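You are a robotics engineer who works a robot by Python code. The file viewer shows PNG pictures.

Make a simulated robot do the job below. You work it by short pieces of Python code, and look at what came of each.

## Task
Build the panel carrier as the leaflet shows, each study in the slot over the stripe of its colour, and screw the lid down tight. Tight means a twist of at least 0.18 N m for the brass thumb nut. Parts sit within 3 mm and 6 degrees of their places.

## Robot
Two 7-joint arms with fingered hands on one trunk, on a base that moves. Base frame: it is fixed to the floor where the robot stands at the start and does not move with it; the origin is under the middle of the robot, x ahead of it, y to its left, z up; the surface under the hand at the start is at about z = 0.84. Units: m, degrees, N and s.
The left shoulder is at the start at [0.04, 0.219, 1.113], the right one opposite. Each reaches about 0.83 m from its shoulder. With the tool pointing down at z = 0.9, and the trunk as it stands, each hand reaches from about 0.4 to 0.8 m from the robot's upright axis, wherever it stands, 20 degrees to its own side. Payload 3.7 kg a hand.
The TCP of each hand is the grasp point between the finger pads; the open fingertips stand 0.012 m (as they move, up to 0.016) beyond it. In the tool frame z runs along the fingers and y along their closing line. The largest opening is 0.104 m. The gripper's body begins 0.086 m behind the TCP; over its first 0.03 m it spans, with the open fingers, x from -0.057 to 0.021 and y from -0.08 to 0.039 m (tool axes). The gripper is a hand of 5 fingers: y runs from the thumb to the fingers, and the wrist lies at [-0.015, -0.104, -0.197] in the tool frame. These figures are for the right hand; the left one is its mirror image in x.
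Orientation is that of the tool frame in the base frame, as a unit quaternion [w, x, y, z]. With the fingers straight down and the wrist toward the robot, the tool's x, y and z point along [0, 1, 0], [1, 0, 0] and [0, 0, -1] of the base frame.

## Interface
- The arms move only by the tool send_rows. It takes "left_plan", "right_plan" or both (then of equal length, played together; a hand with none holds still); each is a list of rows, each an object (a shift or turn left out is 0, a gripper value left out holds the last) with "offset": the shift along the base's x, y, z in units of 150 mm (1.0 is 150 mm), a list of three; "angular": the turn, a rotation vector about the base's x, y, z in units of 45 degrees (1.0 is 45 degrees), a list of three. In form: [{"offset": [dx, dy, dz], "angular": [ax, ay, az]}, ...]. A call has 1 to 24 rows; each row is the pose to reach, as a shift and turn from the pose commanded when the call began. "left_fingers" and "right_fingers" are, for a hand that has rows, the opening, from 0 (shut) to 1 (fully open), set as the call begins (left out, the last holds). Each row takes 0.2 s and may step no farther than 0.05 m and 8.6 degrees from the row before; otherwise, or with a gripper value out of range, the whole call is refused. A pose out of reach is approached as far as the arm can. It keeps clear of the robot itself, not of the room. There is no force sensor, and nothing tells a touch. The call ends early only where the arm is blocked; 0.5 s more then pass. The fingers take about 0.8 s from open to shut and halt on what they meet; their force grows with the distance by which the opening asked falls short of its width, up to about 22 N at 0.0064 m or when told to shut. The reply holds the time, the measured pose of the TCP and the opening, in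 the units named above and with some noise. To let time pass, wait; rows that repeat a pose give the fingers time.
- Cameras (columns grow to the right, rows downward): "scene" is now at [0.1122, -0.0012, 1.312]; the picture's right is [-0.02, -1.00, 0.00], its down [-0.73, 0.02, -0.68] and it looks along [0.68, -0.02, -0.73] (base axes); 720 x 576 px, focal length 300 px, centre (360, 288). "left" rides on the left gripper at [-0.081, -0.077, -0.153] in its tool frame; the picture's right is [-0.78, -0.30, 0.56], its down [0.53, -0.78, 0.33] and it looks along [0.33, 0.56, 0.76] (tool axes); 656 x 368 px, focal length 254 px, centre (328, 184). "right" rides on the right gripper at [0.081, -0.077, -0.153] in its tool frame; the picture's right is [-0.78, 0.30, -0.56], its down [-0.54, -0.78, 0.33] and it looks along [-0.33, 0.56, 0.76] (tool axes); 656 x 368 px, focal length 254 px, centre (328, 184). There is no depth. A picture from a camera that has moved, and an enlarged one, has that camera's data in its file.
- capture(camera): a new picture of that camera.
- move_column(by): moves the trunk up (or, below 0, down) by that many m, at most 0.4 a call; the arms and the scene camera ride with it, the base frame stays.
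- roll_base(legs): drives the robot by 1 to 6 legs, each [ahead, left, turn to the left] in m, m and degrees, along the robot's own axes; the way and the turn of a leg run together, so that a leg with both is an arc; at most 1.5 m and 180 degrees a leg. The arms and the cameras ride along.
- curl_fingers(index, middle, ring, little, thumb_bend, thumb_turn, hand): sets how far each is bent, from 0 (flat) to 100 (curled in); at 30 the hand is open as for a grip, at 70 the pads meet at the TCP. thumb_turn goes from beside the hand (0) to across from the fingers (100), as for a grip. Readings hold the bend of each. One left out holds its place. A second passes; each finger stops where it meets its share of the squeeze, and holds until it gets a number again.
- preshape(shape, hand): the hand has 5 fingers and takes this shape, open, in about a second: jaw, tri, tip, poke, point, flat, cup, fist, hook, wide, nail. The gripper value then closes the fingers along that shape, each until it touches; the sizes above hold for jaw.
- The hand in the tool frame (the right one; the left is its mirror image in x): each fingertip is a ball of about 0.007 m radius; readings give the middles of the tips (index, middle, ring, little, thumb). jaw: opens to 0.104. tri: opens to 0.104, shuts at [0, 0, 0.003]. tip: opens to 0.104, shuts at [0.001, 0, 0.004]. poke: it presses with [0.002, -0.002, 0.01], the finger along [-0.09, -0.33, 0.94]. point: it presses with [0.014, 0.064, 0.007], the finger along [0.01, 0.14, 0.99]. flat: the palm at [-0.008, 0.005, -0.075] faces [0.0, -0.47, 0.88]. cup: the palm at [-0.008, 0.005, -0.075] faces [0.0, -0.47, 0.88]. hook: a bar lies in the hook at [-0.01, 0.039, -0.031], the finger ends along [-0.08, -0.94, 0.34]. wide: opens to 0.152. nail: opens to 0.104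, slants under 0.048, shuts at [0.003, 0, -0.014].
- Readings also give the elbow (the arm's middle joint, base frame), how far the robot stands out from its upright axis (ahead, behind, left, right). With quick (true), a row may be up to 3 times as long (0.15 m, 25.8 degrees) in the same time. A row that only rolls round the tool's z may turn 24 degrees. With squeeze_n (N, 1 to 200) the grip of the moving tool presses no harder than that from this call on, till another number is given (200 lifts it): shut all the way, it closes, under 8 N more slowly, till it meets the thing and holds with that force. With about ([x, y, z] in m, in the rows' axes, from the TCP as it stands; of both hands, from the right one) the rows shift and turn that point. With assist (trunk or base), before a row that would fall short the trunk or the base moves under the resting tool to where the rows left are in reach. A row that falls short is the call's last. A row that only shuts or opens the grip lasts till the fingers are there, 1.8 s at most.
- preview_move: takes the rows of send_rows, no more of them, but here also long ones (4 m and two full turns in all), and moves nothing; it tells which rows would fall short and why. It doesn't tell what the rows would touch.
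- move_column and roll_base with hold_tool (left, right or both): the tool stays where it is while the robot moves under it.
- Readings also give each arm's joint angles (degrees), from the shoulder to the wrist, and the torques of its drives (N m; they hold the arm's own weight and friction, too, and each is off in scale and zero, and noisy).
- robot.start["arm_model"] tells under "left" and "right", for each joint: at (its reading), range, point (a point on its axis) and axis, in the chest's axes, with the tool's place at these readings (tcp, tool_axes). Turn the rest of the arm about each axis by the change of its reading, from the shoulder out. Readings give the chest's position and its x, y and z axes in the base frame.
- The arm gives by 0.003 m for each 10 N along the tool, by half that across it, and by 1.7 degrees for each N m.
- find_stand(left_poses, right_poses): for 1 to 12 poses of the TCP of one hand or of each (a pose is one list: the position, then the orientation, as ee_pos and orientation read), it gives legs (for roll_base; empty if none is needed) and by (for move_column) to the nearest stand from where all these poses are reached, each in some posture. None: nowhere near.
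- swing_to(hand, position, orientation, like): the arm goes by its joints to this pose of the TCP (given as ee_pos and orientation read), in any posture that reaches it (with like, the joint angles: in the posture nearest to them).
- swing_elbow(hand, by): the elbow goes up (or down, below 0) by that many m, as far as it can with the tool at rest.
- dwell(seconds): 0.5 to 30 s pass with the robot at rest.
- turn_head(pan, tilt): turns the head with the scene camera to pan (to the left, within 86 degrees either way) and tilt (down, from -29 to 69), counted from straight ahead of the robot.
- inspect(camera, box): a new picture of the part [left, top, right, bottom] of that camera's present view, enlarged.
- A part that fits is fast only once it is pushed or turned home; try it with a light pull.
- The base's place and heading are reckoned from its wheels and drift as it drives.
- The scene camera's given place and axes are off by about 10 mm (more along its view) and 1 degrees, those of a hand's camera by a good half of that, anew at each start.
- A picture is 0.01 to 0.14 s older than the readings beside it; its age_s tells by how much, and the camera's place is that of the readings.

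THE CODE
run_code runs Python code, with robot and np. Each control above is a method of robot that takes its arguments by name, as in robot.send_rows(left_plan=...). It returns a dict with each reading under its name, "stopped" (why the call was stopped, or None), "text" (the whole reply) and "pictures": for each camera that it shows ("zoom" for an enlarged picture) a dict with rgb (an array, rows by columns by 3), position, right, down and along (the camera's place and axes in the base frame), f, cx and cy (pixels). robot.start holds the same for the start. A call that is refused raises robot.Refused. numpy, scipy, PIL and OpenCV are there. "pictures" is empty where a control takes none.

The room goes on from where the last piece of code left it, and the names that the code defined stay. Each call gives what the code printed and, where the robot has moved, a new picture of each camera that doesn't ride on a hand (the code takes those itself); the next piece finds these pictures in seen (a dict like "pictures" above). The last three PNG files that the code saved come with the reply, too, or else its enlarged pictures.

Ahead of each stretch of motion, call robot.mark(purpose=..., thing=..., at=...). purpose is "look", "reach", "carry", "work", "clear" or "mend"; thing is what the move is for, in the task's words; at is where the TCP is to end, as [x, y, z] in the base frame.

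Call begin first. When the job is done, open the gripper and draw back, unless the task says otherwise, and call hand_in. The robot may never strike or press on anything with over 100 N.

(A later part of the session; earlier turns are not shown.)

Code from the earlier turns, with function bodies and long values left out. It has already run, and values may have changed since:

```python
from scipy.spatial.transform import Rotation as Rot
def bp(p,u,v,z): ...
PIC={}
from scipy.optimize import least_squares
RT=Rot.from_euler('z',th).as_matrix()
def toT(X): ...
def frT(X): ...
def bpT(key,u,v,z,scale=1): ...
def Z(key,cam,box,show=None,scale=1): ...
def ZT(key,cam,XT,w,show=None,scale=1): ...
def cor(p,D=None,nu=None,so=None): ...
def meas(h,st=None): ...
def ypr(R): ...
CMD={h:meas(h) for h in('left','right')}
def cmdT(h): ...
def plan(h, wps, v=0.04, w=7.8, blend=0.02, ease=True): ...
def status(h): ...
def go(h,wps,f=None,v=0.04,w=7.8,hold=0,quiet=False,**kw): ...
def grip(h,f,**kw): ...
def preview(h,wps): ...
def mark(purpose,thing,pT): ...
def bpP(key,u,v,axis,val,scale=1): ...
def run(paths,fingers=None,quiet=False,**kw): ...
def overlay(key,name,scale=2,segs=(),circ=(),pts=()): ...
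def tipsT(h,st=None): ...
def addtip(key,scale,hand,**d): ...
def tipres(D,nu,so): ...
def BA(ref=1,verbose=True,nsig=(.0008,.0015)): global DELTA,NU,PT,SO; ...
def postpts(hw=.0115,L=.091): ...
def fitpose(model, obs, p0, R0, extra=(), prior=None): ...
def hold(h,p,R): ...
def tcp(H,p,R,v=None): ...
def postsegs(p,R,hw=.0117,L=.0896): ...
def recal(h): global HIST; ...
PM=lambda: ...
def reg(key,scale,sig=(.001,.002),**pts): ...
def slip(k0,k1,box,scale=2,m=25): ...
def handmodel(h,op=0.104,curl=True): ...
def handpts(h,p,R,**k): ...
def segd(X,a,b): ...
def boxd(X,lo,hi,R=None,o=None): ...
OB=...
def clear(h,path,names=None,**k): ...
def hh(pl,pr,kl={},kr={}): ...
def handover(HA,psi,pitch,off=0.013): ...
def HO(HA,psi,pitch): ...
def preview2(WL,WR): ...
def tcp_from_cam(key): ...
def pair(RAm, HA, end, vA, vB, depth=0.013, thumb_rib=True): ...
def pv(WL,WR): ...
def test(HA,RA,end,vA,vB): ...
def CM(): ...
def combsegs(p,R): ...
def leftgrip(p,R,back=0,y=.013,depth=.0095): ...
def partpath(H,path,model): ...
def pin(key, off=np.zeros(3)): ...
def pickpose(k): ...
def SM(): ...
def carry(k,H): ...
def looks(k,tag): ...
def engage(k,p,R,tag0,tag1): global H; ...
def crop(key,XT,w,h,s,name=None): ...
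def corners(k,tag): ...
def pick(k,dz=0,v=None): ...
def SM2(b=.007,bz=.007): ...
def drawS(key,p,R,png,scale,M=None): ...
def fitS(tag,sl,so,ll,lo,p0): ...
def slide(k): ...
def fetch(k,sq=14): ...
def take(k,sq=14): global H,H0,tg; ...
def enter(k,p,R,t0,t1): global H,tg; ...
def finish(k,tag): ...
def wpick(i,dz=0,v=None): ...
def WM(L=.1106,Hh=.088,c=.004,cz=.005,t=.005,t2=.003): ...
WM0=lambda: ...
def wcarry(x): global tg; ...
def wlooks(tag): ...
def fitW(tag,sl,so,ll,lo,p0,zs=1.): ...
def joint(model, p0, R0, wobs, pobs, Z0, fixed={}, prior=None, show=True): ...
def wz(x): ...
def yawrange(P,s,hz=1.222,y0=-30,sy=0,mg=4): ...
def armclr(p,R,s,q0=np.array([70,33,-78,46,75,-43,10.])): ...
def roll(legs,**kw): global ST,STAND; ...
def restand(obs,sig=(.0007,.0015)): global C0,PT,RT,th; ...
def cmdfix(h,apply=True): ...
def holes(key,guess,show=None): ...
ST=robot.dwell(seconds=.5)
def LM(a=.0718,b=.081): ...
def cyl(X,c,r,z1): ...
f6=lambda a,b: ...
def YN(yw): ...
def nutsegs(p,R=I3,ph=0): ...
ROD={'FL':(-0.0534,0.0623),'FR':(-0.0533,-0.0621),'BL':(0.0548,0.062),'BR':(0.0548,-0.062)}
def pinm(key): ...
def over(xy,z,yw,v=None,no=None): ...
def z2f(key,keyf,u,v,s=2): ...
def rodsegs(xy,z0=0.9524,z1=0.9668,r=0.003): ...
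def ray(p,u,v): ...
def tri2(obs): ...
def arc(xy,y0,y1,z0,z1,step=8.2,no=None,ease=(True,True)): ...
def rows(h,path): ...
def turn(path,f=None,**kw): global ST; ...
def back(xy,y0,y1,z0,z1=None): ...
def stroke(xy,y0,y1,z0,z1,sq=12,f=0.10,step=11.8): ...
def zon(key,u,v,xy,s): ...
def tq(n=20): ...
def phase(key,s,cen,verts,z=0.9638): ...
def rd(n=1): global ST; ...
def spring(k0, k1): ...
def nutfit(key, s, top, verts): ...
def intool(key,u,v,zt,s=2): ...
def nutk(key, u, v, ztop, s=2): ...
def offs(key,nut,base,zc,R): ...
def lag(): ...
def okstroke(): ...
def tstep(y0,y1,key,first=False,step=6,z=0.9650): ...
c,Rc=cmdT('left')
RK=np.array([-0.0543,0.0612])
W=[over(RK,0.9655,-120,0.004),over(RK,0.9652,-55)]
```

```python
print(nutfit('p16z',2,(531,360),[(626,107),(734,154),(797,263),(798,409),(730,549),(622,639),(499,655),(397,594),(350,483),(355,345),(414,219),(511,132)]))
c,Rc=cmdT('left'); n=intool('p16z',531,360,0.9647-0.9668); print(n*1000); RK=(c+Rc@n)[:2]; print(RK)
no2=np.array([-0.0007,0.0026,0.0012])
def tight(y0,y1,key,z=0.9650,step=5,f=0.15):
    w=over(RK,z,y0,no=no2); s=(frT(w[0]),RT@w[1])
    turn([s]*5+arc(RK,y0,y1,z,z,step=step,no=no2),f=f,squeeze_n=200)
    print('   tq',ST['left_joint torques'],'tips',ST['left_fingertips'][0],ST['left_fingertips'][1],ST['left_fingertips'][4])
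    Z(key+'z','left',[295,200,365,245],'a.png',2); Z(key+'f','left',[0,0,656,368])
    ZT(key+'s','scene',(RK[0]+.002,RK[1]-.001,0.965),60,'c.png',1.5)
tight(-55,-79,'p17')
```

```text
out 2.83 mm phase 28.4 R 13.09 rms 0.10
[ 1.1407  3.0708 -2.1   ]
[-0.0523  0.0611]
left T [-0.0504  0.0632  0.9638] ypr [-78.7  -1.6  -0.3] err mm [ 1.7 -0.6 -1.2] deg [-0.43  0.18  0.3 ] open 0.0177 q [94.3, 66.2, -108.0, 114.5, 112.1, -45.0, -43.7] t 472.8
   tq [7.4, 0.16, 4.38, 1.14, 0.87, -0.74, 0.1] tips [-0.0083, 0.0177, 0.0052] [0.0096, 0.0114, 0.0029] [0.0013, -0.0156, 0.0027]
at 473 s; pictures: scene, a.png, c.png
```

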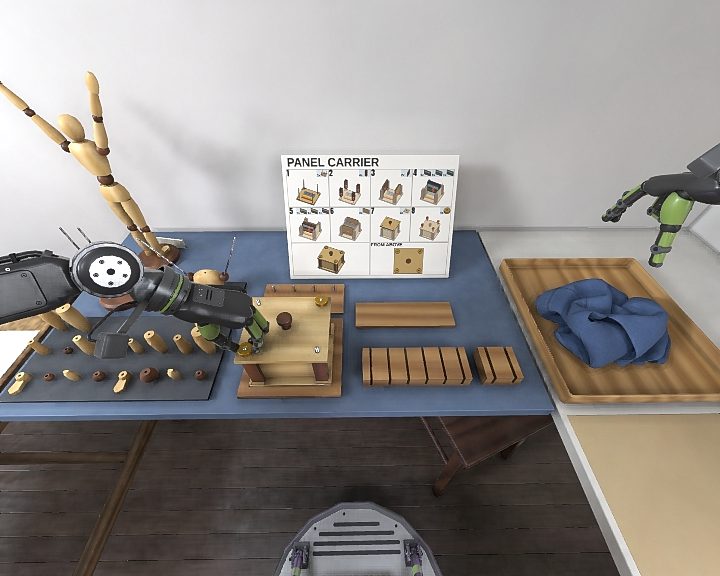

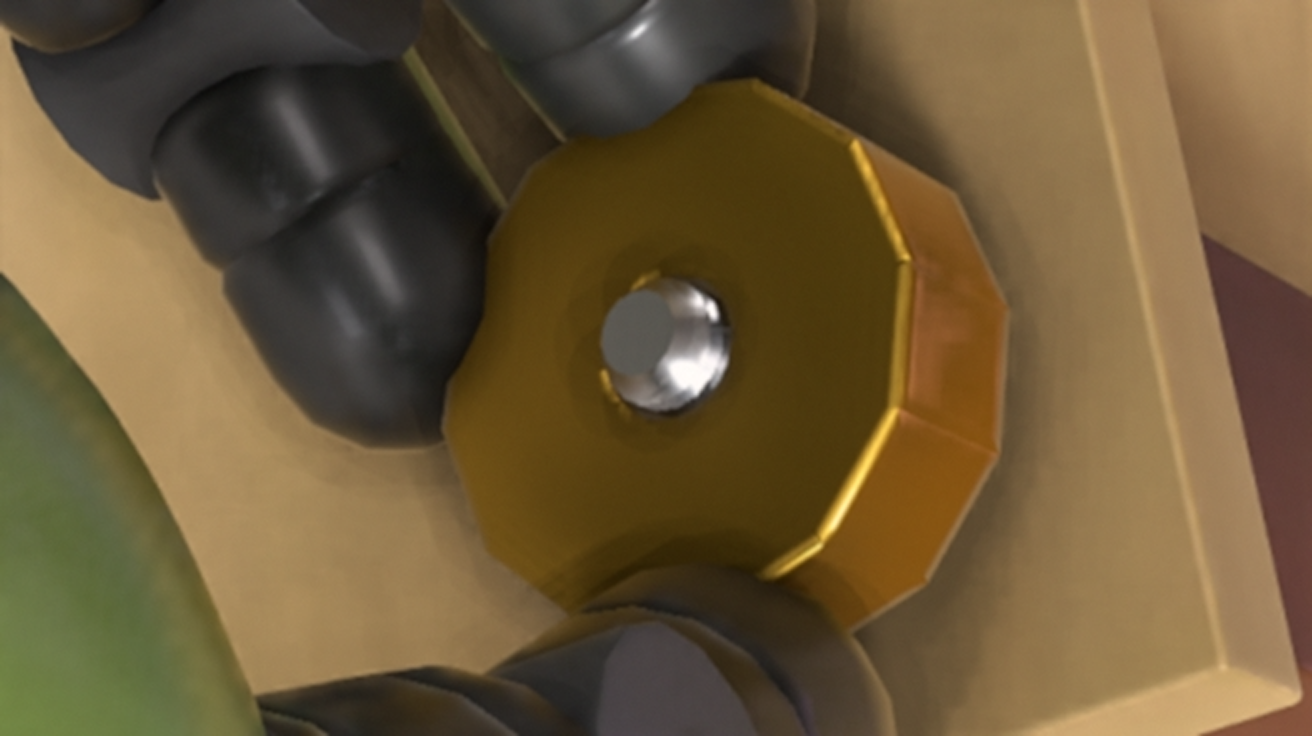

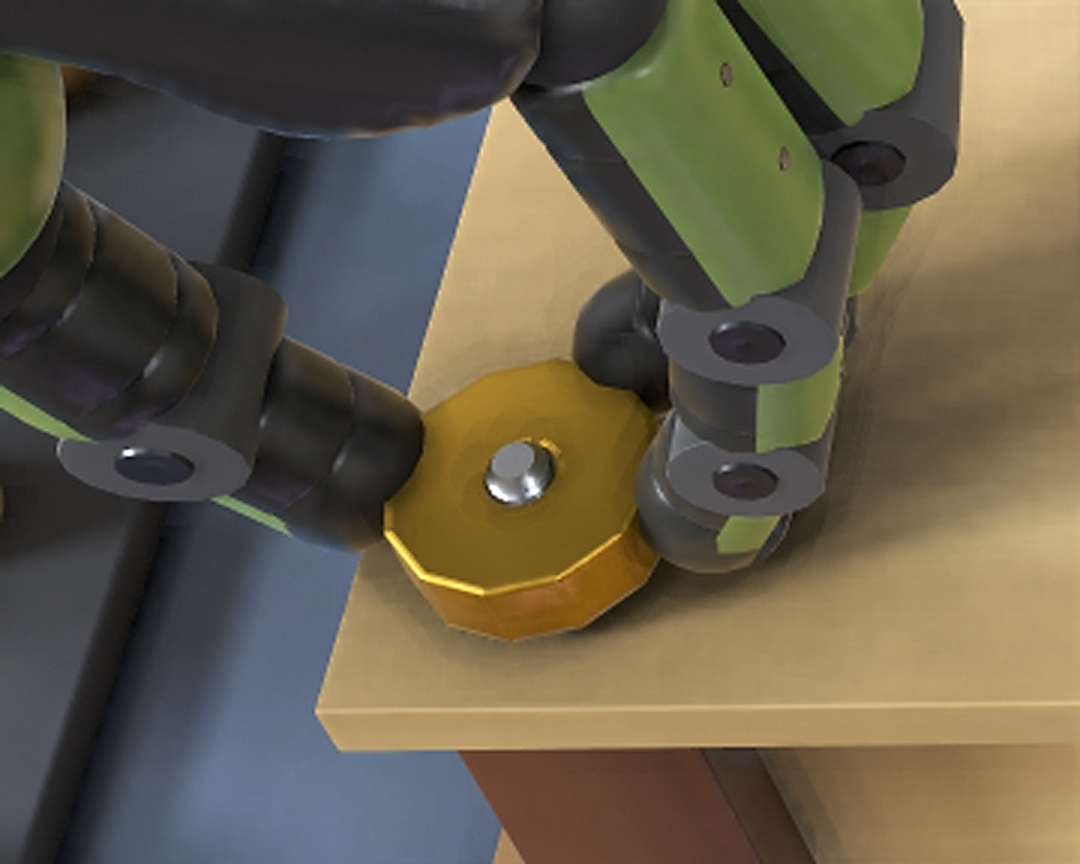

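```python
turn([CMD['left']],f=0.36)
print(ST['left_joint torques'])
Z('p18f','left',[0,0,656,368],'b.png',2)
Z('p18z','left',[295,200,365,245],'a.png',2)
spring('p17f','p18f')
```

```text
left T [-0.0525  0.0637  0.963 ] ypr [-78.8  -1.4  -0.5] err mm [-0.3 -0.2 -2. ] deg [-0.31  0.4   0.18] open 0.0396 q [94.2, 66.2, -108.1, 114.6, 112.1, -45.1, -43.7] t 474.1
[9.14, 0.74, 5.66, -0.06, 0.32, 0.67, 0.1]
248 rot deg [ 0.129  0.215 -0.163] cam shift [-1.53 -0.05 -0.34] med res 0.08 => twist 0.096
at 474 s; pictures: scene, b.png, a.png
```

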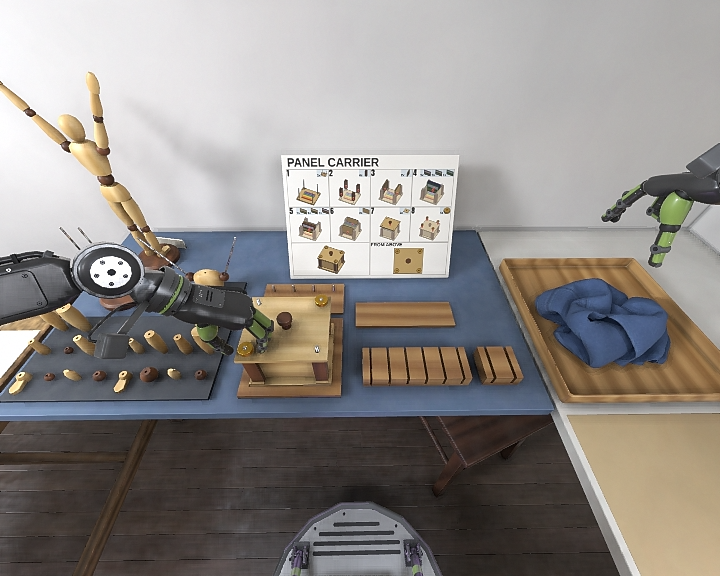

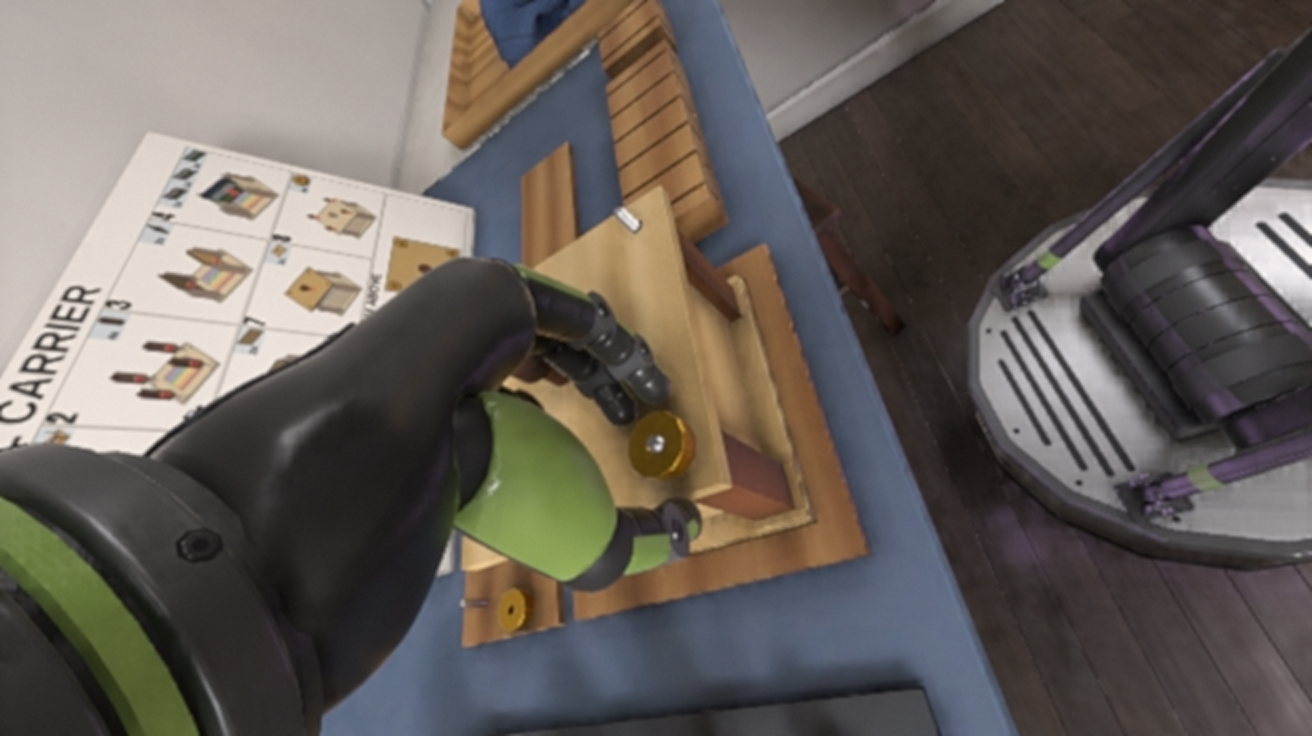

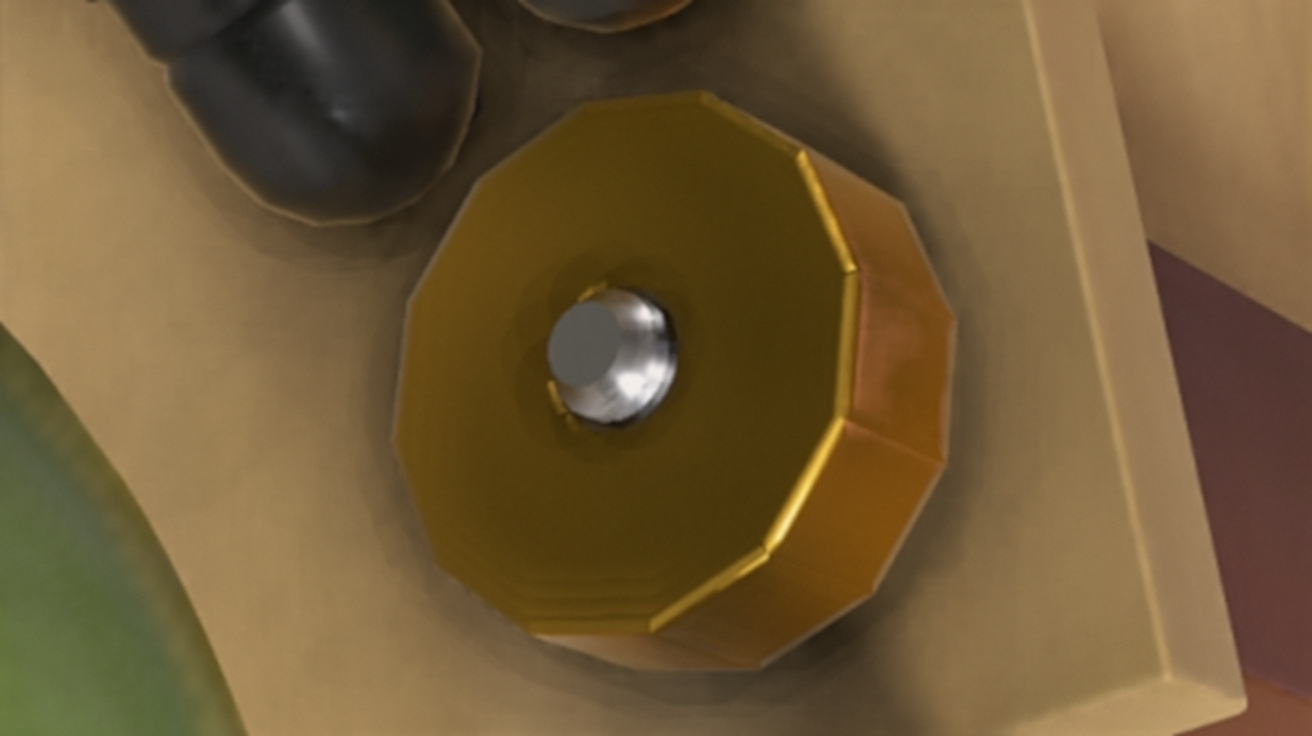

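```python
print(nutfit('p18z',2,(584,344),[(706,92),(803,151),(855,271),(845,420),(770,554),(652,632),(530,633),(437,563),(395,438),(409,301),(479,183),(585,102)]))
c,Rc=cmdT('left'); n=intool('p18z',584,344,0.9642-0.9668); print(n*1000); RK=(c+Rc@n)[:2]; print(RK)
no2=np.array([0.0001,0.0024,0.0012])
def tight(y0,y1,key,z=0.9652,step=6,f=0.12,sq=16,wait=6):
    w=over(RK,z,y0,no=no2); s=(frT(w[0]),RT@w[1])
    turn([s]*wait+arc(RK,y0,y1,z,z,step=step,no=no2),f=f,squeeze_n=sq)
    print('   tq',ST['left_joint torques'],'tips',ST['left_fingertips'][0],ST['left_fingertips'][1],ST['left_fingertips'][4])
    Z(key+'f','left',[0,0,656,368]); Z(key+'z','left',[295,200,365,245],'a.png',2)
def letgo(key,k0):
    turn([CMD['left']],f=0.36); print('   tq',ST['left_joint torques'])
    Z(key+'f','left',[0,0,656,368]); Z(key+'z','left',[295,200,365,245],'b.png',2); spring(k0+'f',key+'f')
tight(-79,-119,'p19'); letgo('p20','p19')
```

```text
out 2.79 mm phase 28.8 R 13.15 rms 0.07
[-1.9906  1.9755 -2.6   ]
[-0.0537  0.0615]
left T [-0.0517  0.0623  0.9646] ypr [-119.    -1.4   -0.2] err mm [ 1.  -1.4 -0.6] deg [-0.09  0.26  0.03] open 0.0165 q [91.1, 54.2, -102.8, 98.6, 128.1, -71.2, -85.3] t 477.3
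   tq [9.59, 0.51, 5.25, 1.04, 1.25, -1.01, 0.11] tips [-0.0074, 0.0161, 0.0025] [0.0098, 0.0113, 0.0018] [-0.0041, -0.0104, 0.0011]
left T [-0.0532  0.0624  0.9629] ypr [-119.1   -1.3   -0.3] err mm [-0.6 -1.3 -2.3] deg [ 0.06  0.32 -0.08] open 0.0393 q [91.1, 54.1, -102.9, 98.5, 128.1, -71.4, -85.3] t 478.6
   tq [10.95, 1.06, 5.64, 0.01, 0.82, 0.1, 0.11]
225 rot deg [ 0.086  0.169 -0.13 ] cam shift [-0.04 -0.09 -0.08] med res 0.11 => twist 0.076
at 479 s; pictures: scene, a.png, b.png
```

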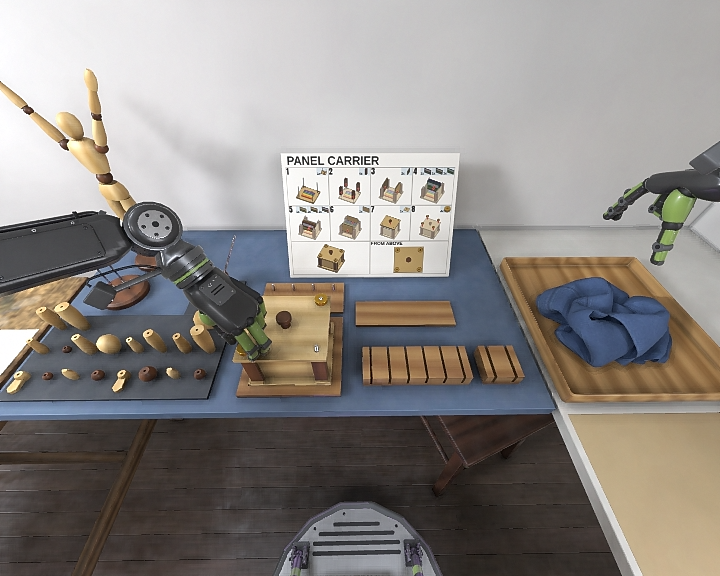

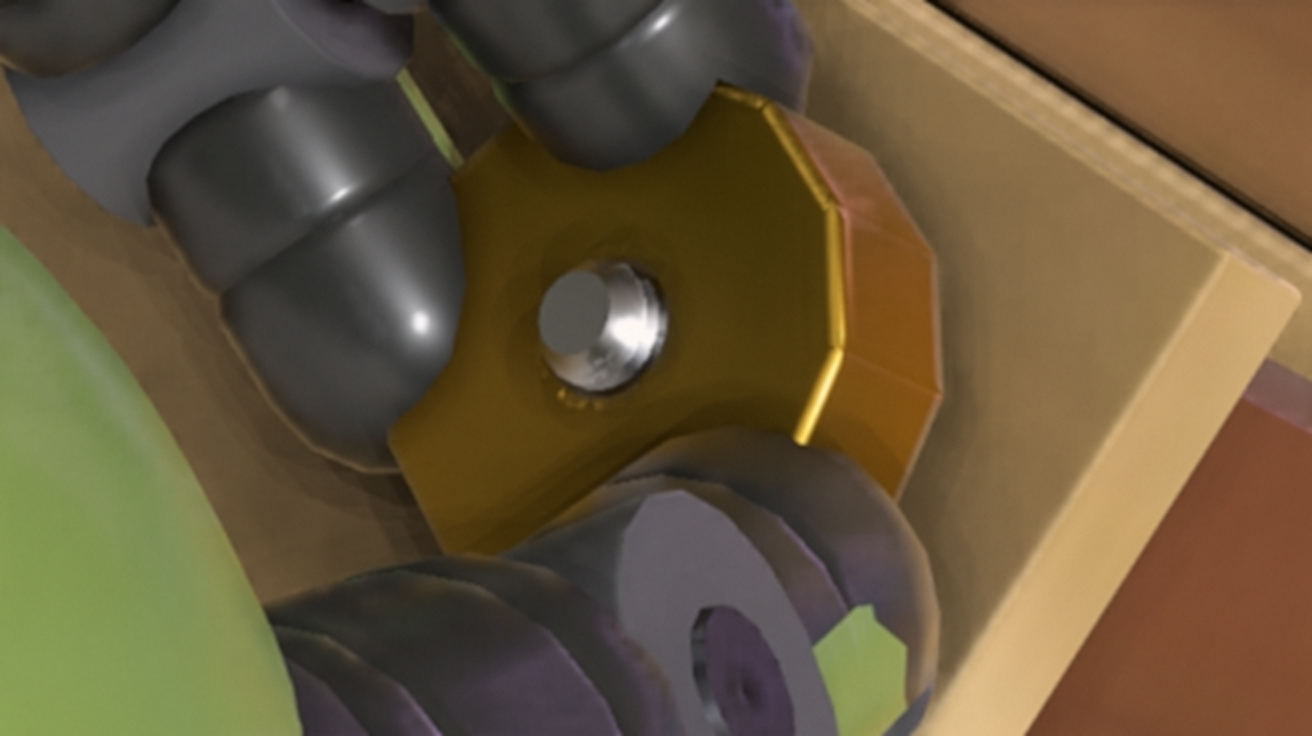

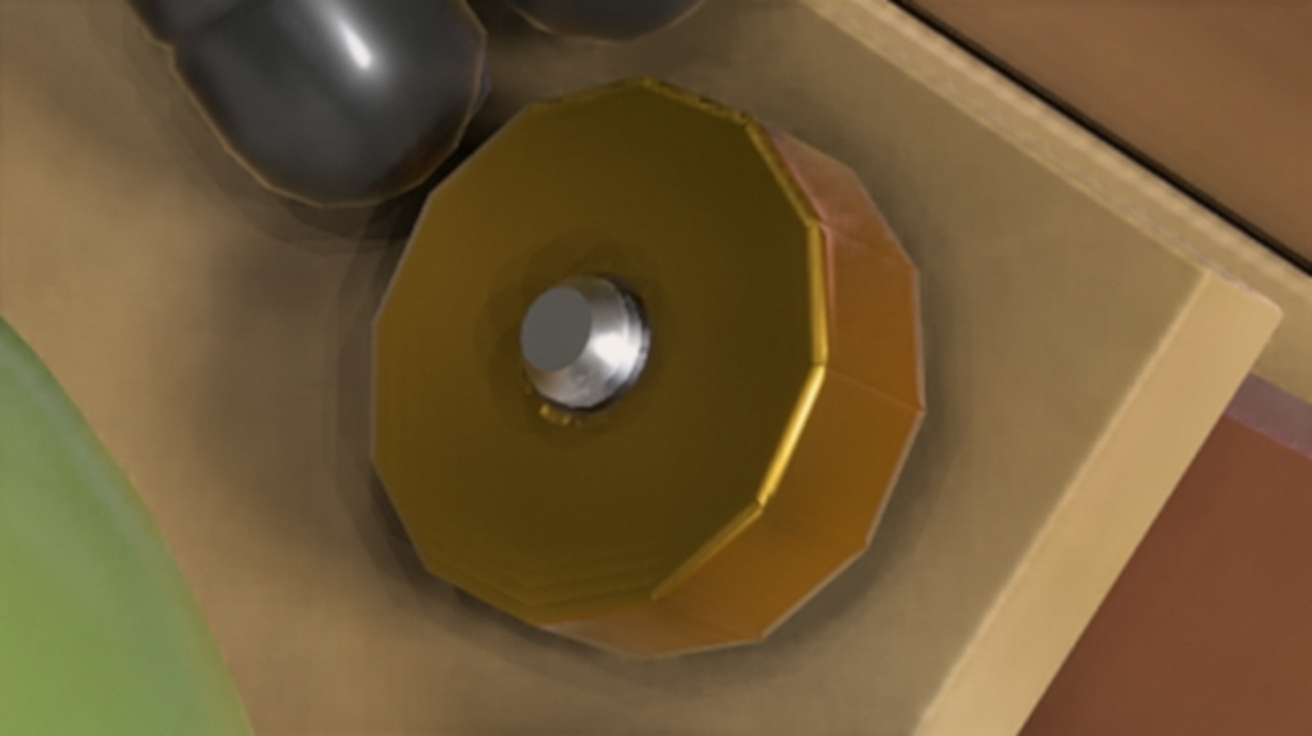

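```python
print(nutfit('p20z',2,(556,328),[(644,77),(748,119),(818,221),(824,364),(763,506),(655,600),(426,569),(371,455),(373,325),(429,195),(527,105)]))
AM=robot.start['arm_model']['left']
def jac(st):
    q=np.array(st['left_joint angles']); R=np.eye(3); t=np.zeros(3); A=[];Pn=[]
    for i in range(7):
        a=R@np.array(AM['axis'][i]); p=R@np.array(AM['point'][i])+t; A.append(a);Pn.append(p)
        Ri=Rot.from_rotvec(a*np.radians(q[i]-AM['at'][i])).as_matrix(); R=Ri@R; t=Ri@(t-p)+p
    tcp_=R@np.array(AM['tcp'])+t; Rt=R@np.array(AM['tool_axes']).T
    J=np.array([np.r_[Rt.T@np.cross(a,tcp_-p),Rt.T@a] for a,p in zip(A,Pn)])  # rows: joints; tool axes
    return J
SG=np.array([.45,.4,.4,.35,.25,.25,.035])*2**.5
def wrench(k0,k1,n=(0,.003,.003)):
    s0,s1=PIC[k0]['st'],PIC[k1]['st']; J=jac(s0); d=np.array(s0['left_joint torques'])-np.array(s1['left_joint torques'])
    # unknown: force on the nut and moment about the nut's centre (tool axes)
    n=np.array(n); G=np.eye(6); G[3:,:3]=np.array([[0,-n[2],n[1]],[n[2],0,-n[0]],[-n[1],n[0],0]])
    A=np.r_[J@G/SG[:,None],np.c_[np.zeros((2,3)),np.eye(2)/.15,np.zeros(2)]]; b=np.r_[d/SG,0,0]
    w=np.linalg.lstsq(A,b,rcond=None)[0]; sd=np.sqrt(np.diag(np.linalg.inv(A.T@A)))
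    print(k0,'dtau',d.round(2),'F',w[:3].round(1),'M',w[3:].round(2),'sd',sd.round(2),'res',(A@w-b).round(1))
wrench('t5f','t6f'); wrench('p17f','p18f'); wrench('p19f','p20f')
print(jac(PIC['p19f']['st']).round(3))
```

```text
out 2.66 mm phase 26.3 R 12.99 rms 0.10
t5f dtau [ 0.07 -0.51  0.39  0.29  0.17  0.02 -0.23] F [ 0.3  0.7 -0.3] M [-0.02 -0.    0.29] sd [1.25 1.09 1.25 0.14 0.15 0.11] res [ 0.2 -0.1 -0.1  0.1 -0.3 -0.   0.  -0.1 -0. ]
p17f dtau [-1.74 -0.58 -1.28  1.2   0.55 -1.41  0.  ] F [-4.5 -1.5  0.9] M [ 0.03 -0.05  0.2 ] sd [1.15 1.45 1.64 0.15 0.15 0.12] res [ 0.2  0.7 -0.5  0.8 -0.5  0.9 -0.   0.2 -0.3]
p19f dtau [-1.36 -0.55 -0.39  1.03  0.43 -1.11  0.  ] F [-3.4  1.7 -0.2] M [-0.01 -0.04  0.21] sd [1.27 1.05 1.4  0.14 0.14 0.11] res [ 0.7  0.5 -0.7  0.7 -0.   0.7 -0.  -0.  -0.2]
[[ 0.223 -0.115 -0.357  0.485  0.875  0.021]
 [-0.144 -0.319 -0.008 -0.018  0.034 -0.999]
 [ 0.255  0.041 -0.303 -0.119  0.992  0.036]
 [-0.172  0.313 -0.017 -0.202 -0.059  0.978]
 [-0.028  0.189 -0.102 -0.943 -0.256 -0.211]
 [ 0.22   0.025  0.003 -0.082  0.796 -0.6  ]
 [-0.035  0.012 -0.009 -0.    -0.602 -0.799]]
at 479 s; pictures: none, as the robot has not moved
```

```python
def nut3(key,top,verts,p,s=2,R0=13.0):
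    # top-face centre of the nut in the tool frame from its known size
    P_=PIC[key]; C_=cor(P_); q,Rq=tcp_from_cam(key); V=np.array(verts)/s
    def f(x):
        c=q+Rq@(x[:3]*1e-3); out=[]
        for v in V:
            d=toT(bp(C_,v[0],v[1],c[2]))-c; a=np.degrees(np.arctan2(d[1],d[0])); aa=np.radians(x[3]+30*np.round((a-x[3])/30))
            out+=list((d[:2]*1e3-R0*np.array([np.cos(aa),np.sin(aa)])))
        return out
    b=min((least_squares(f,[0,2,1,ph]) for ph in(0,10,20)),key=lambda r:r.cost)
    print(key,'tool xyz',b.x[:3].round(2),'phase',round(b.x[3]%30,1),'rms',np.sqrt(np.mean(b.fun**2)).round(2),'cmd-ish z',PIC[key]['st']['left_ee_pos'][2],'bend',PIC[key]['st']['left_bend'])
    return b.x
nut3('t0z',None,[(768,126),(838,228),(845,369),(790,511),(687,607),(566,633),(659,88),(397,347),(398,482)],0)
nut3('t1z',None,[(645,86),(742,122),(812,220),(820,361),(766,502),(541,623),(376,338),(376,473),(437,579)],0)
nut3('t2z',None,[(739,110),(808,208),(817,350),(762,493),(370,325),(372,462),(431,568)],0)
nut3('t3z',None,[(771,134),(816,254),(800,399),(363,398),(402,521)],0)
nut3('t5z',None,[(722,146),(780,256),(779,399),(339,461),(506,118)],0)
nut3('p10z',None,[(603,108),(720,130),(794,217),(816,354),(776,499),(679,611),(558,657),(446,622),(376,526),(362,398),(400,263),(487,158)],0)
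nut3('p11z',None,[(780,224),(817,354),(788,502),(356,455),(380,580)],0)
nut3('p16z',None,[(626,107),(734,154),(797,263),(798,409),(730,549),(622,639),(499,655),(397,594),(350,483),(355,345),(414,219),(511,132)],0)
nut3('p17z',None,[(756,80),(856,141),(909,261),(897,409),(822,543),(442,427),(487,552)],0)
nut3('p18z',None,[(706,92),(803,151),(855,271),(845,420),(770,554),(652,632),(530,633),(437,563),(395,438),(409,301),(479,183),(585,102)],0)
nut3('p19z',None,[(768,103),(836,206),(843,348),(388,437)],0)
nut3('p20z',None,[(644,77),(748,119),(818,221),(824,364),(763,506),(655,600),(426,569),(371,455),(373,325),(429,195),(527,105)],0)
nut3('m12z',None,[(667,117),(776,161),(836,267),(835,414),(771,551),(441,601),(386,492),(390,354)],0)
nut3('m14z',None,[(708,121),(799,198),(832,328),(800,474),(476,639),(399,550),(372,423)],0);
```

```text
t0z tool xyz [-0.89  3.08  1.86] phase 2.6 rms 0.07 cmd-ish z 0.9666 bend [55.0, 54.0, 95.0, 96.0, 55.0, 100.0]
t1z tool xyz [0.48 4.47 2.59] phase 2.2 rms 0.13 cmd-ish z 0.9674 bend [59.0, 59.0, 95.0, 96.0, 66.0, 100.0]
t2z tool xyz [-0.26  4.24  1.02] phase 2.5 rms 0.05 cmd-ish z 0.9653 bend [61.0, 62.0, 100.0, 100.0, 65.0, 100.0]
t3z tool xyz [-0.04  5.07  1.65] phase 0.6 rms 0.06 cmd-ish z 0.9636 bend [60.0, 62.0, 100.0, 100.0, 65.0, 100.0]
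t5z tool xyz [1.9  4.34 1.36] phase 18.0 rms 0.05 cmd-ish z 0.9637 bend [61.0, 62.0, 100.0, 100.0, 66.0, 100.0]
p10z tool xyz [0.26 2.35 0.37] phase 14.1 rms 0.11 cmd-ish z 0.9642 bend [55.0, 55.0, 95.0, 96.0, 54.0, 100.0]
p11z tool xyz [0.89 1.09 0.34] phase 20.9 rms 0.06 cmd-ish z 0.9651 bend [64.0, 64.0, 100.0, 100.0, 62.0, 100.0]
p16z tool xyz [ 0.57  2.29 -0.48] phase 28.4 rms 0.09 cmd-ish z 0.9643 bend [53.0, 53.0, 95.0, 96.0, 53.0, 100.0]
p17z tool xyz [-4.5   1.12  0.45] phase 28.6 rms 0.05 cmd-ish z 0.9638 bend [61.0, 68.0, 100.0, 100.0, 63.0, 100.0]
p18z tool xyz [-2.27  1.6  -0.4 ] phase 28.8 rms 0.07 cmd-ish z 0.963 bend [55.0, 56.0, 95.0, 97.0, 54.0, 100.0]
p19z tool xyz [-2.24  3.44 -0.32] phase 25.5 rms 0.11 cmd-ish z 0.9646 bend [64.0, 68.0, 100.0, 100.0, 65.0, 100.0]
p20z tool xyz [-1.07  3.12 -0.39] phase 26.3 rms 0.09 cmd-ish z 0.9629 bend [56.0, 55.0, 95.0, 96.0, 55.0, 100.0]
m12z tool xyz [-0.37  1.82  1.25] phase 28.9 rms 0.1 cmd-ish z 0.9653 bend [63.0, 65.0, 100.0, 100.0, 62.0, 100.0]
m14z tool xyz [-0.19  2.09  0.72] phase 14.8 rms 0.07 cmd-ish z 0.9655 bend [62.0, 65.0, 100.0, 100.0, 62.0, 100.0]
at 479 s; pictures: none, as the robot has not moved
```

```python
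def tighten(y0,key,z=0.9668,steps=(14,7,7,7,7,7,7),goal=0.5,f=0.0,sq=200,wait=8,l0=None):
    l0=lag()[0] if l0 is None else l0
    w=over(RK,z,y0,no=no2); s=(frT(w[0]),RT@w[1]); y=y0
    for i,d in enumerate(steps):
        P=arc(RK,y,y-d,z,z,step=5,no=no2,ease=(i==0,False)); y-=d
        if i==0: turn([s]*wait+P,f=f,squeeze_n=sq)
        else: turn(P)
        t=np.array(ST['left_fingertips'])*1000; l,e=lag(); a=t[0,1]-t[1,1]; gap=(t[0,1]+t[1,1])/2-t[4,1]
        print('   yaw',y,'lag %.2f'%(l-l0),'asym %.1f gap %.1f thumb x %.1f'%(a,gap,t[4,0]),'tq',ST['left_joint torques'],ST['left_bend'])
        if l-l0>=goal or abs(a)>5.5 or gap<22 or np.hypot(e[0],e[1])>3.3: break
    Z(key+'f','left',[0,0,656,368]); Z(key+'z','left',[295,200,365,245],'a.png',2)
    return y
c,Rc=cmdT('left'); RK=(c+Rc@np.array([-0.00107,0.0031,0]))[:2]; print(RK)
no2=np.array([0.0002,0.0034,0.0012])
yend=tighten(-119,'p21'); letgo('p22','p21'); wrench('p21f','p22f')
```

```text
[-0.0551  0.0615]
left T [-0.0529  0.0633  0.9646] ypr [-132.8   -1.7   -0.5] err mm [ 0.  -0.9 -2.2] deg [0.03 0.71 0.18] open 0.0184 q [90.6, 49.4, -102.4, 93.9, 128.8, -79.9, -96.0] t 481.5
   yaw -133 lag 0.26 asym 1.6 gap 31.8 thumb x -3.6 tq [10.98, 0.94, 5.35, 0.66, 0.84, -0.81, 0.15] [61.0, 63.0, 100.0, 100.0, 65.0, 100.0]
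left T [-0.0523  0.0628  0.9642] ypr [-139.3   -1.4   -0.2] err mm [ 0.3 -1.1 -2.6] deg [0.03 0.25 0.65] open 0.0178 q [90.3, 47.3, -101.8, 92.4, 128.1, -83.5, -100.4] t 482.4
   yaw -140 lag 0.73 asym 2.7 gap 30.2 thumb x 0.1 tq [10.76, 1.49, 4.64, -0.09, 0.74, -1.73, 0.06] [61.0, 64.0, 100.0, 100.0, 65.0, 100.0]
left T [-0.0523  0.0631  0.9649] ypr [-139.8   -1.2   -0.4] err mm [ 0.3 -0.8 -1.9] deg [0.28 0.22 0.17] open 0.0392 q [90.3, 47.2, -101.8, 92.2, 128.0, -84.0, -100.8] t 483.7
   tq [11.48, 0.79, 5.64, 0.32, 0.89, -0.2, 0.09]
160 rot deg [ 0.11   0.067 -0.518] cam shift [0.26 0.84 0.93] med res 0.25 => twist 0.305
p21f dtau [-0.72  0.7  -1.   -0.41 -0.15 -1.53 -0.03] F [-4.7 -1.1 -0.6] M [-0.04 -0.04  0.27] sd [1.23 1.05 1.36 0.14 0.14 0.11] res [ 0.4  0.8 -0.1  1.3 -0.5  0.8  0.  -0.3 -0.3]
at 484 s; pictures: scene, a.png, b.png
```

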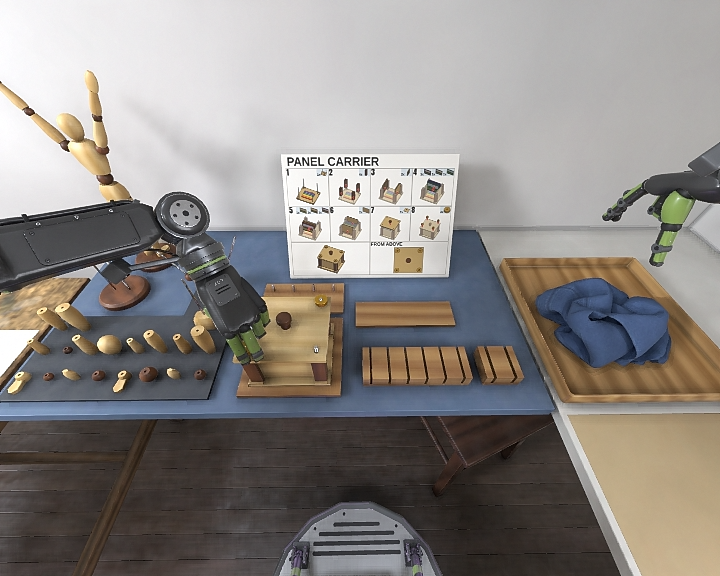

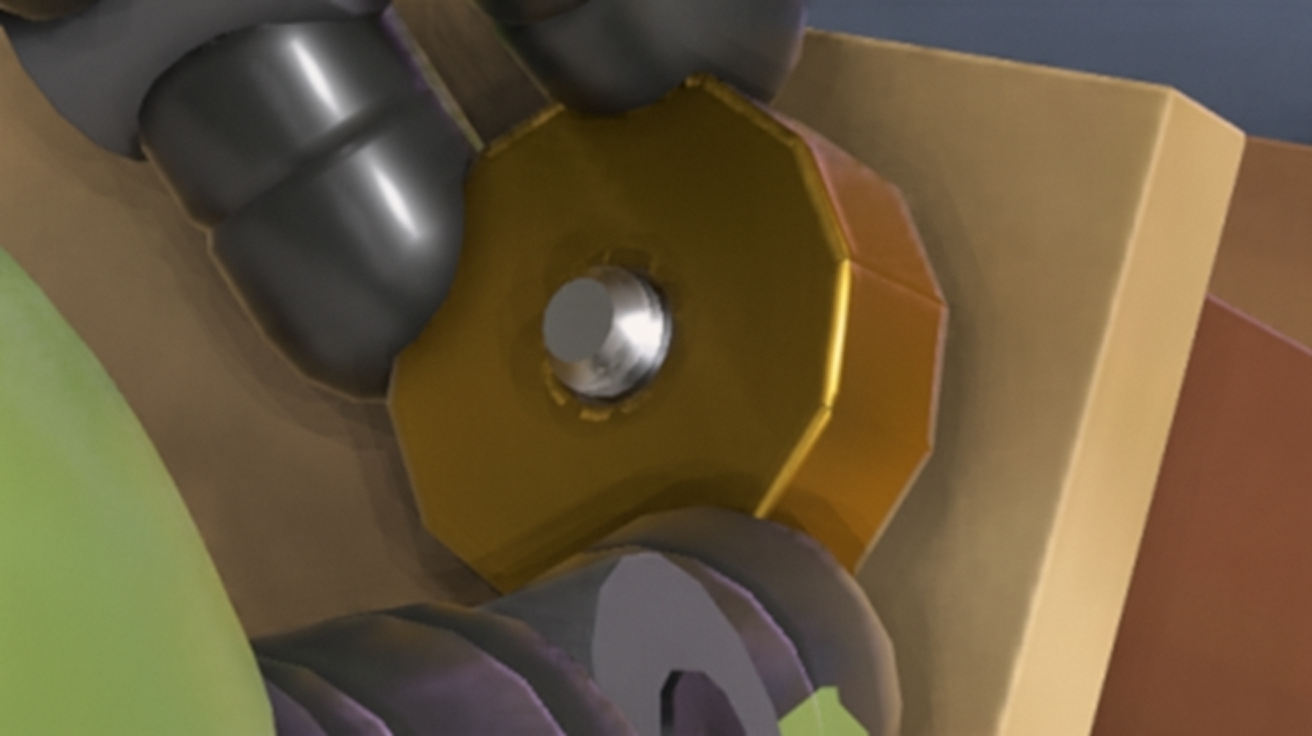

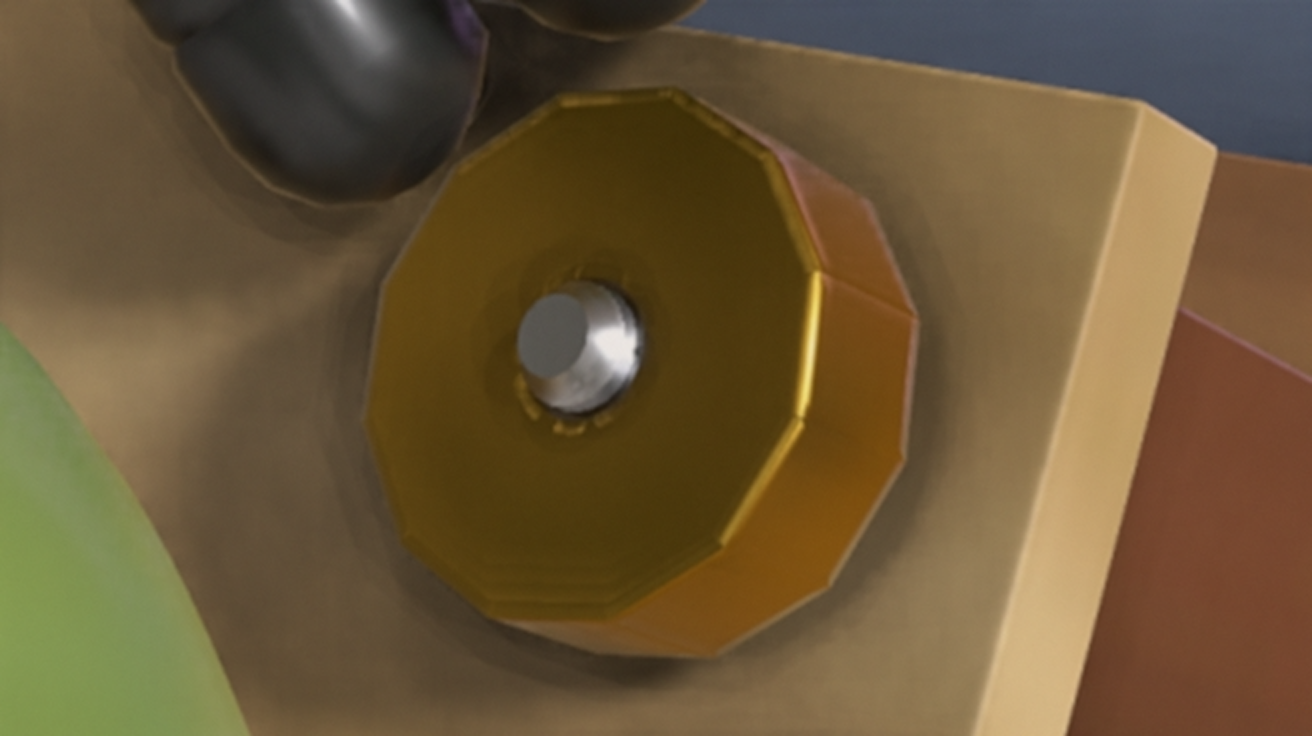

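```python
V=[(672,88),(772,150),(819,272),(803,419),(723,544),(610,618),(488,615),(405,538),(366,418),(383,285),(457,163),(560,96)]
print(nutfit('p22z',2,(553,335),V)); nut3('p22z',None,V,0)
N2=np.array([0.1254,0.0325])+np.array([-0.0019,0.0])
for yw in(-82,-78,-74,-70,-66,-62,70,80,90,100):
    w=over(N2,0.8612,yw,no=np.array([-0.0011,0.0015,0.001])); print(yw,end=' '); clear('left',[(frT(w[0]),RT@w[1])],names=['mrod','leaf','box','knob','tops','pegs','mann'],op=0.034)
N1=np.array([0.141,0.0865])+np.array([-0.0019,0.0])
for yw in(-70,-60,-50,-40,80,85,90,95,100,110):
    w=over(N1,0.8612,yw,no=np.array([-0.0011,0.0015,0.001])); print('n1',yw,end=' '); clear('left',[(frT(w[0]),RT@w[1])],names=['mrod','leaf','box','knob','tops','pegs','mann'],op=0.034)
```

```text
out 2.51 mm phase 25.7 R 12.93 rms 0.10
p22z tool xyz [0.22 4.17 1.57] phase 25.7 rms 0.1 cmd-ish z 0.9649 bend [56.0, 55.0, 96.0, 96.0, 54.0, 100.0]
-82 {'mrod': (11, 0), 'leaf': (81, 0), 'box': (24, 0), 'knob': (72, 0), 'tops': (28, 0), 'pegs': (25, 0), 'mann': (53, 0)} of 1
-78 {'mrod': (16, 0), 'leaf': (81, 0), 'box': (20, 0), 'knob': (65, 0), 'tops': (26, 0), 'pegs': (26, 0), 'mann': (53, 0)} of 1
-74 {'mrod': (22, 0), 'leaf': (81, 0), 'box': (16, 0), 'knob': (57, 0), 'tops': (25, 0), 'pegs': (26, 0), 'mann': (53, 0)} of 1
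-70 {'mrod': (27, 0), 'leaf': (81, 0), 'box': (12, 0), 'knob': (50, 0), 'tops': (24, 0), 'pegs': (27, 0), 'mann': (53, 0)} of 1
-66 {'mrod': (32, 0), 'leaf': (82, 0), 'box': (8, 0), 'knob': (43, 0), 'tops': (21, 0), 'pegs': (26, 0), 'mann': (53, 0)} of 1
-62 {'mrod': (38, 0), 'leaf': (83, 0), 'box': (4, 0), 'knob': (36, 0), 'tops': (16, 0), 'pegs': (24, 0), 'mann': (54, 0)} of 1
70 {'mrod': (84, 0), 'leaf': (95, 0), 'box': (-2, 0), 'knob': (39, 0), 'tops': (4, 0), 'pegs': (33, 0), 'mann': (77, 0)} of 1
80 {'mrod': (85, 0), 'leaf': (99, 0), 'box': (-4, 0), 'knob': (45, 0), 'tops': (2, 0), 'pegs': (36, 0), 'mann': (78, 0)} of 1
90 {'mrod': (85, 0), 'leaf': (92, 0), 'box': (-6, 0), 'knob': (52, 0), 'tops': (0, 0), 'pegs': (40, 0), 'mann': (77, 0)} of 1
100 {'mrod': (86, 0), 'leaf': (80, 0), 'box': (-10, 0), 'knob': (55, 0), 'tops': (0, 0), 'pegs': (43, 0), 'mann': (76, 0)} of 1
n1 -70 {'mrod': (-1, 0), 'leaf': (79, 0), 'box': (45, 0), 'knob': (104, 0), 'tops': (50, 0), 'pegs': (12, 0), 'mann': (9, 0)} of 1
n1 -60 {'mrod': (2, 0), 'leaf': (77, 0), 'box': (41, 0), 'knob': (85, 0), 'tops': (38, 0), 'pegs': (7, 0), 'mann': (13, 0)} of 1
n1 -50 {'mrod': (5, 0), 'leaf': (77, 0), 'box': (34, 0), 'knob': (66, 0), 'tops': (28, 0), 'pegs': (4, 0), 'mann': (18, 0)} of 1
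n1 -40 {'mrod': (7, 0), 'leaf': (77, 0), 'box': (29, 0), 'knob': (48, 0), 'tops': (21, 0), 'pegs': (3, 0), 'mann': (25, 0)} of 1
n1 80 {'mrod': (36, 0), 'leaf': (91, 0), 'box': (8, 0), 'knob': (64, 0), 'tops': (8, 0), 'pegs': (32, 0), 'mann': (24, 0)} of 1
n1 85 {'mrod': (37, 0), 'leaf': (85, 0), 'box': (9, 0), 'knob': (69, 0), 'tops': (12, 0), 'pegs': (33, 0), 'mann': (24, 0)} of 1
n1 90 {'mrod': (37, 0), 'leaf': (78, 0), 'box': (10, 0), 'knob': (74, 0), 'tops': (14, 0), 'pegs': (31, 0), 'mann': (23, 0)} of 1
n1 95 {'mrod': (38, 0), 'leaf': (72, 0), 'box': (9, 0), 'knob': (79, 0), 'tops': (16, 0), 'pegs': (29, 0), 'mann': (23, 0)} of 1
n1 100 {'mrod': (38, 0), 'leaf': (67, 0), 'box': (9, 0), 'knob': (82, 0), 'tops': (17, 0), 'pegs': (27, 0), 'mann': (22, 0)} of 1
n1 110 {'mrod': (39, 0), 'leaf': (58, 0), 'box': (6, 0), 'knob': (88, 0), 'tops': (16, 0), 'pegs': (23, 0), 'mann': (23, 0)} of 1
at 484 s; pictures: none, as the robot has not moved
```

```python
def dcyl(X,c,r,z0,z1):
    a=np.hypot(X[:,0]-c[0],X[:,1]-c[1])-r; b=np.maximum(z0-X[:,2],X[:,2]-z1)
    return np.hypot(np.maximum(a,0),np.maximum(b,0))+np.minimum(np.maximum(a,b),0)
MN=['BR','FL']
OB['mnuts']=lambda X: np.min([dcyl(X,np.array(ROD[k])+[-.001,0],0.0132,0.952,0.9645) for k in MN],0)
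c,Rc=cmdT('left'); w=over(N2,0.8612,-74,no=np.array([-0.0011,0.0015,0.001])); P2=np.array(w[0]); print(P2)
W=[((c[0]+.003,c[1],0.988),YN(-136),0.014),((0.0,0.062,1.01),YN(-112),0.03),((0.10,0.04,1.0),YN(-78),0.03),((P2[0]+.002,P2[1],0.965),YN(-74),0.025),((P2[0]+.001,P2[1],0.882),YN(-74),0.022)]
path=plan('left',W); print(len(path)); clear('left',path[1:],names=['mrod','leaf','box','knob','tops','pegs','mann','mnuts'],op=0.038); print(pv(W,None))
```

```text
[0.1241 0.0343 0.8612]
16
{'mrod': (21, 14), 'leaf': (91, 14), 'box': (19, 14), 'knob': (24, 3), 'tops': (10, 0), 'pegs': (30, 14), 'mann': (65, 14), 'mnuts': (12, 0)} of 15
every row is in reach
at 484 s; pictures: scene
```

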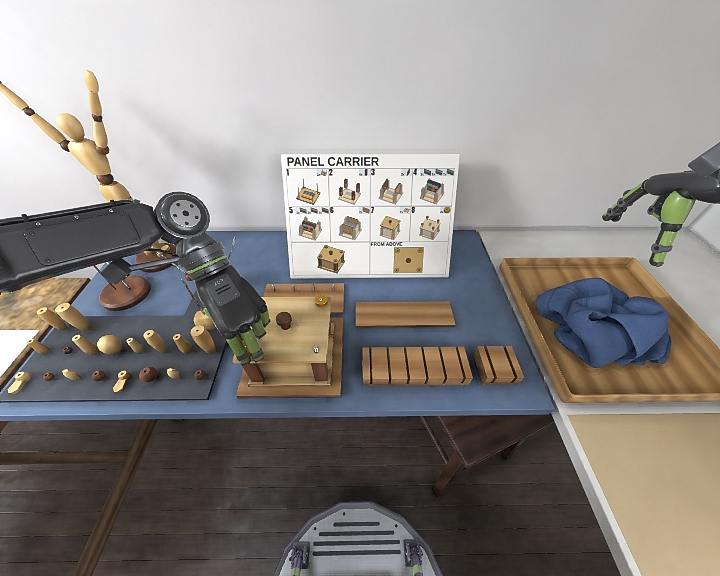

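```python
mark('reach','brass thumb nut',tuple(P2))
W[-1]=((P2[0]+.001,P2[1],0.890),YN(-74),0.022)
go('left',W,f=0.33)
Z('q0','left',[230,160,430,272],'a.png',2)
Z('q0s','scene',[150,170,370,346],'b.png',1.5)
Z('q0f','left',[0,0,656,368],'c.png',2)
```

```text
left T [0.1238 0.0347 0.8889] ypr [-73.8  -1.1  -0.3] err mm [-1.3  0.5 -1.1] deg [0.01 0.33 0.16] open 0.0318 q [82.3, 36.2, -104.4, 65.6, 128.3, -46.9, -63.7] t 487.4
at 487 s; pictures: scene, a.png, b.png, c.png
```

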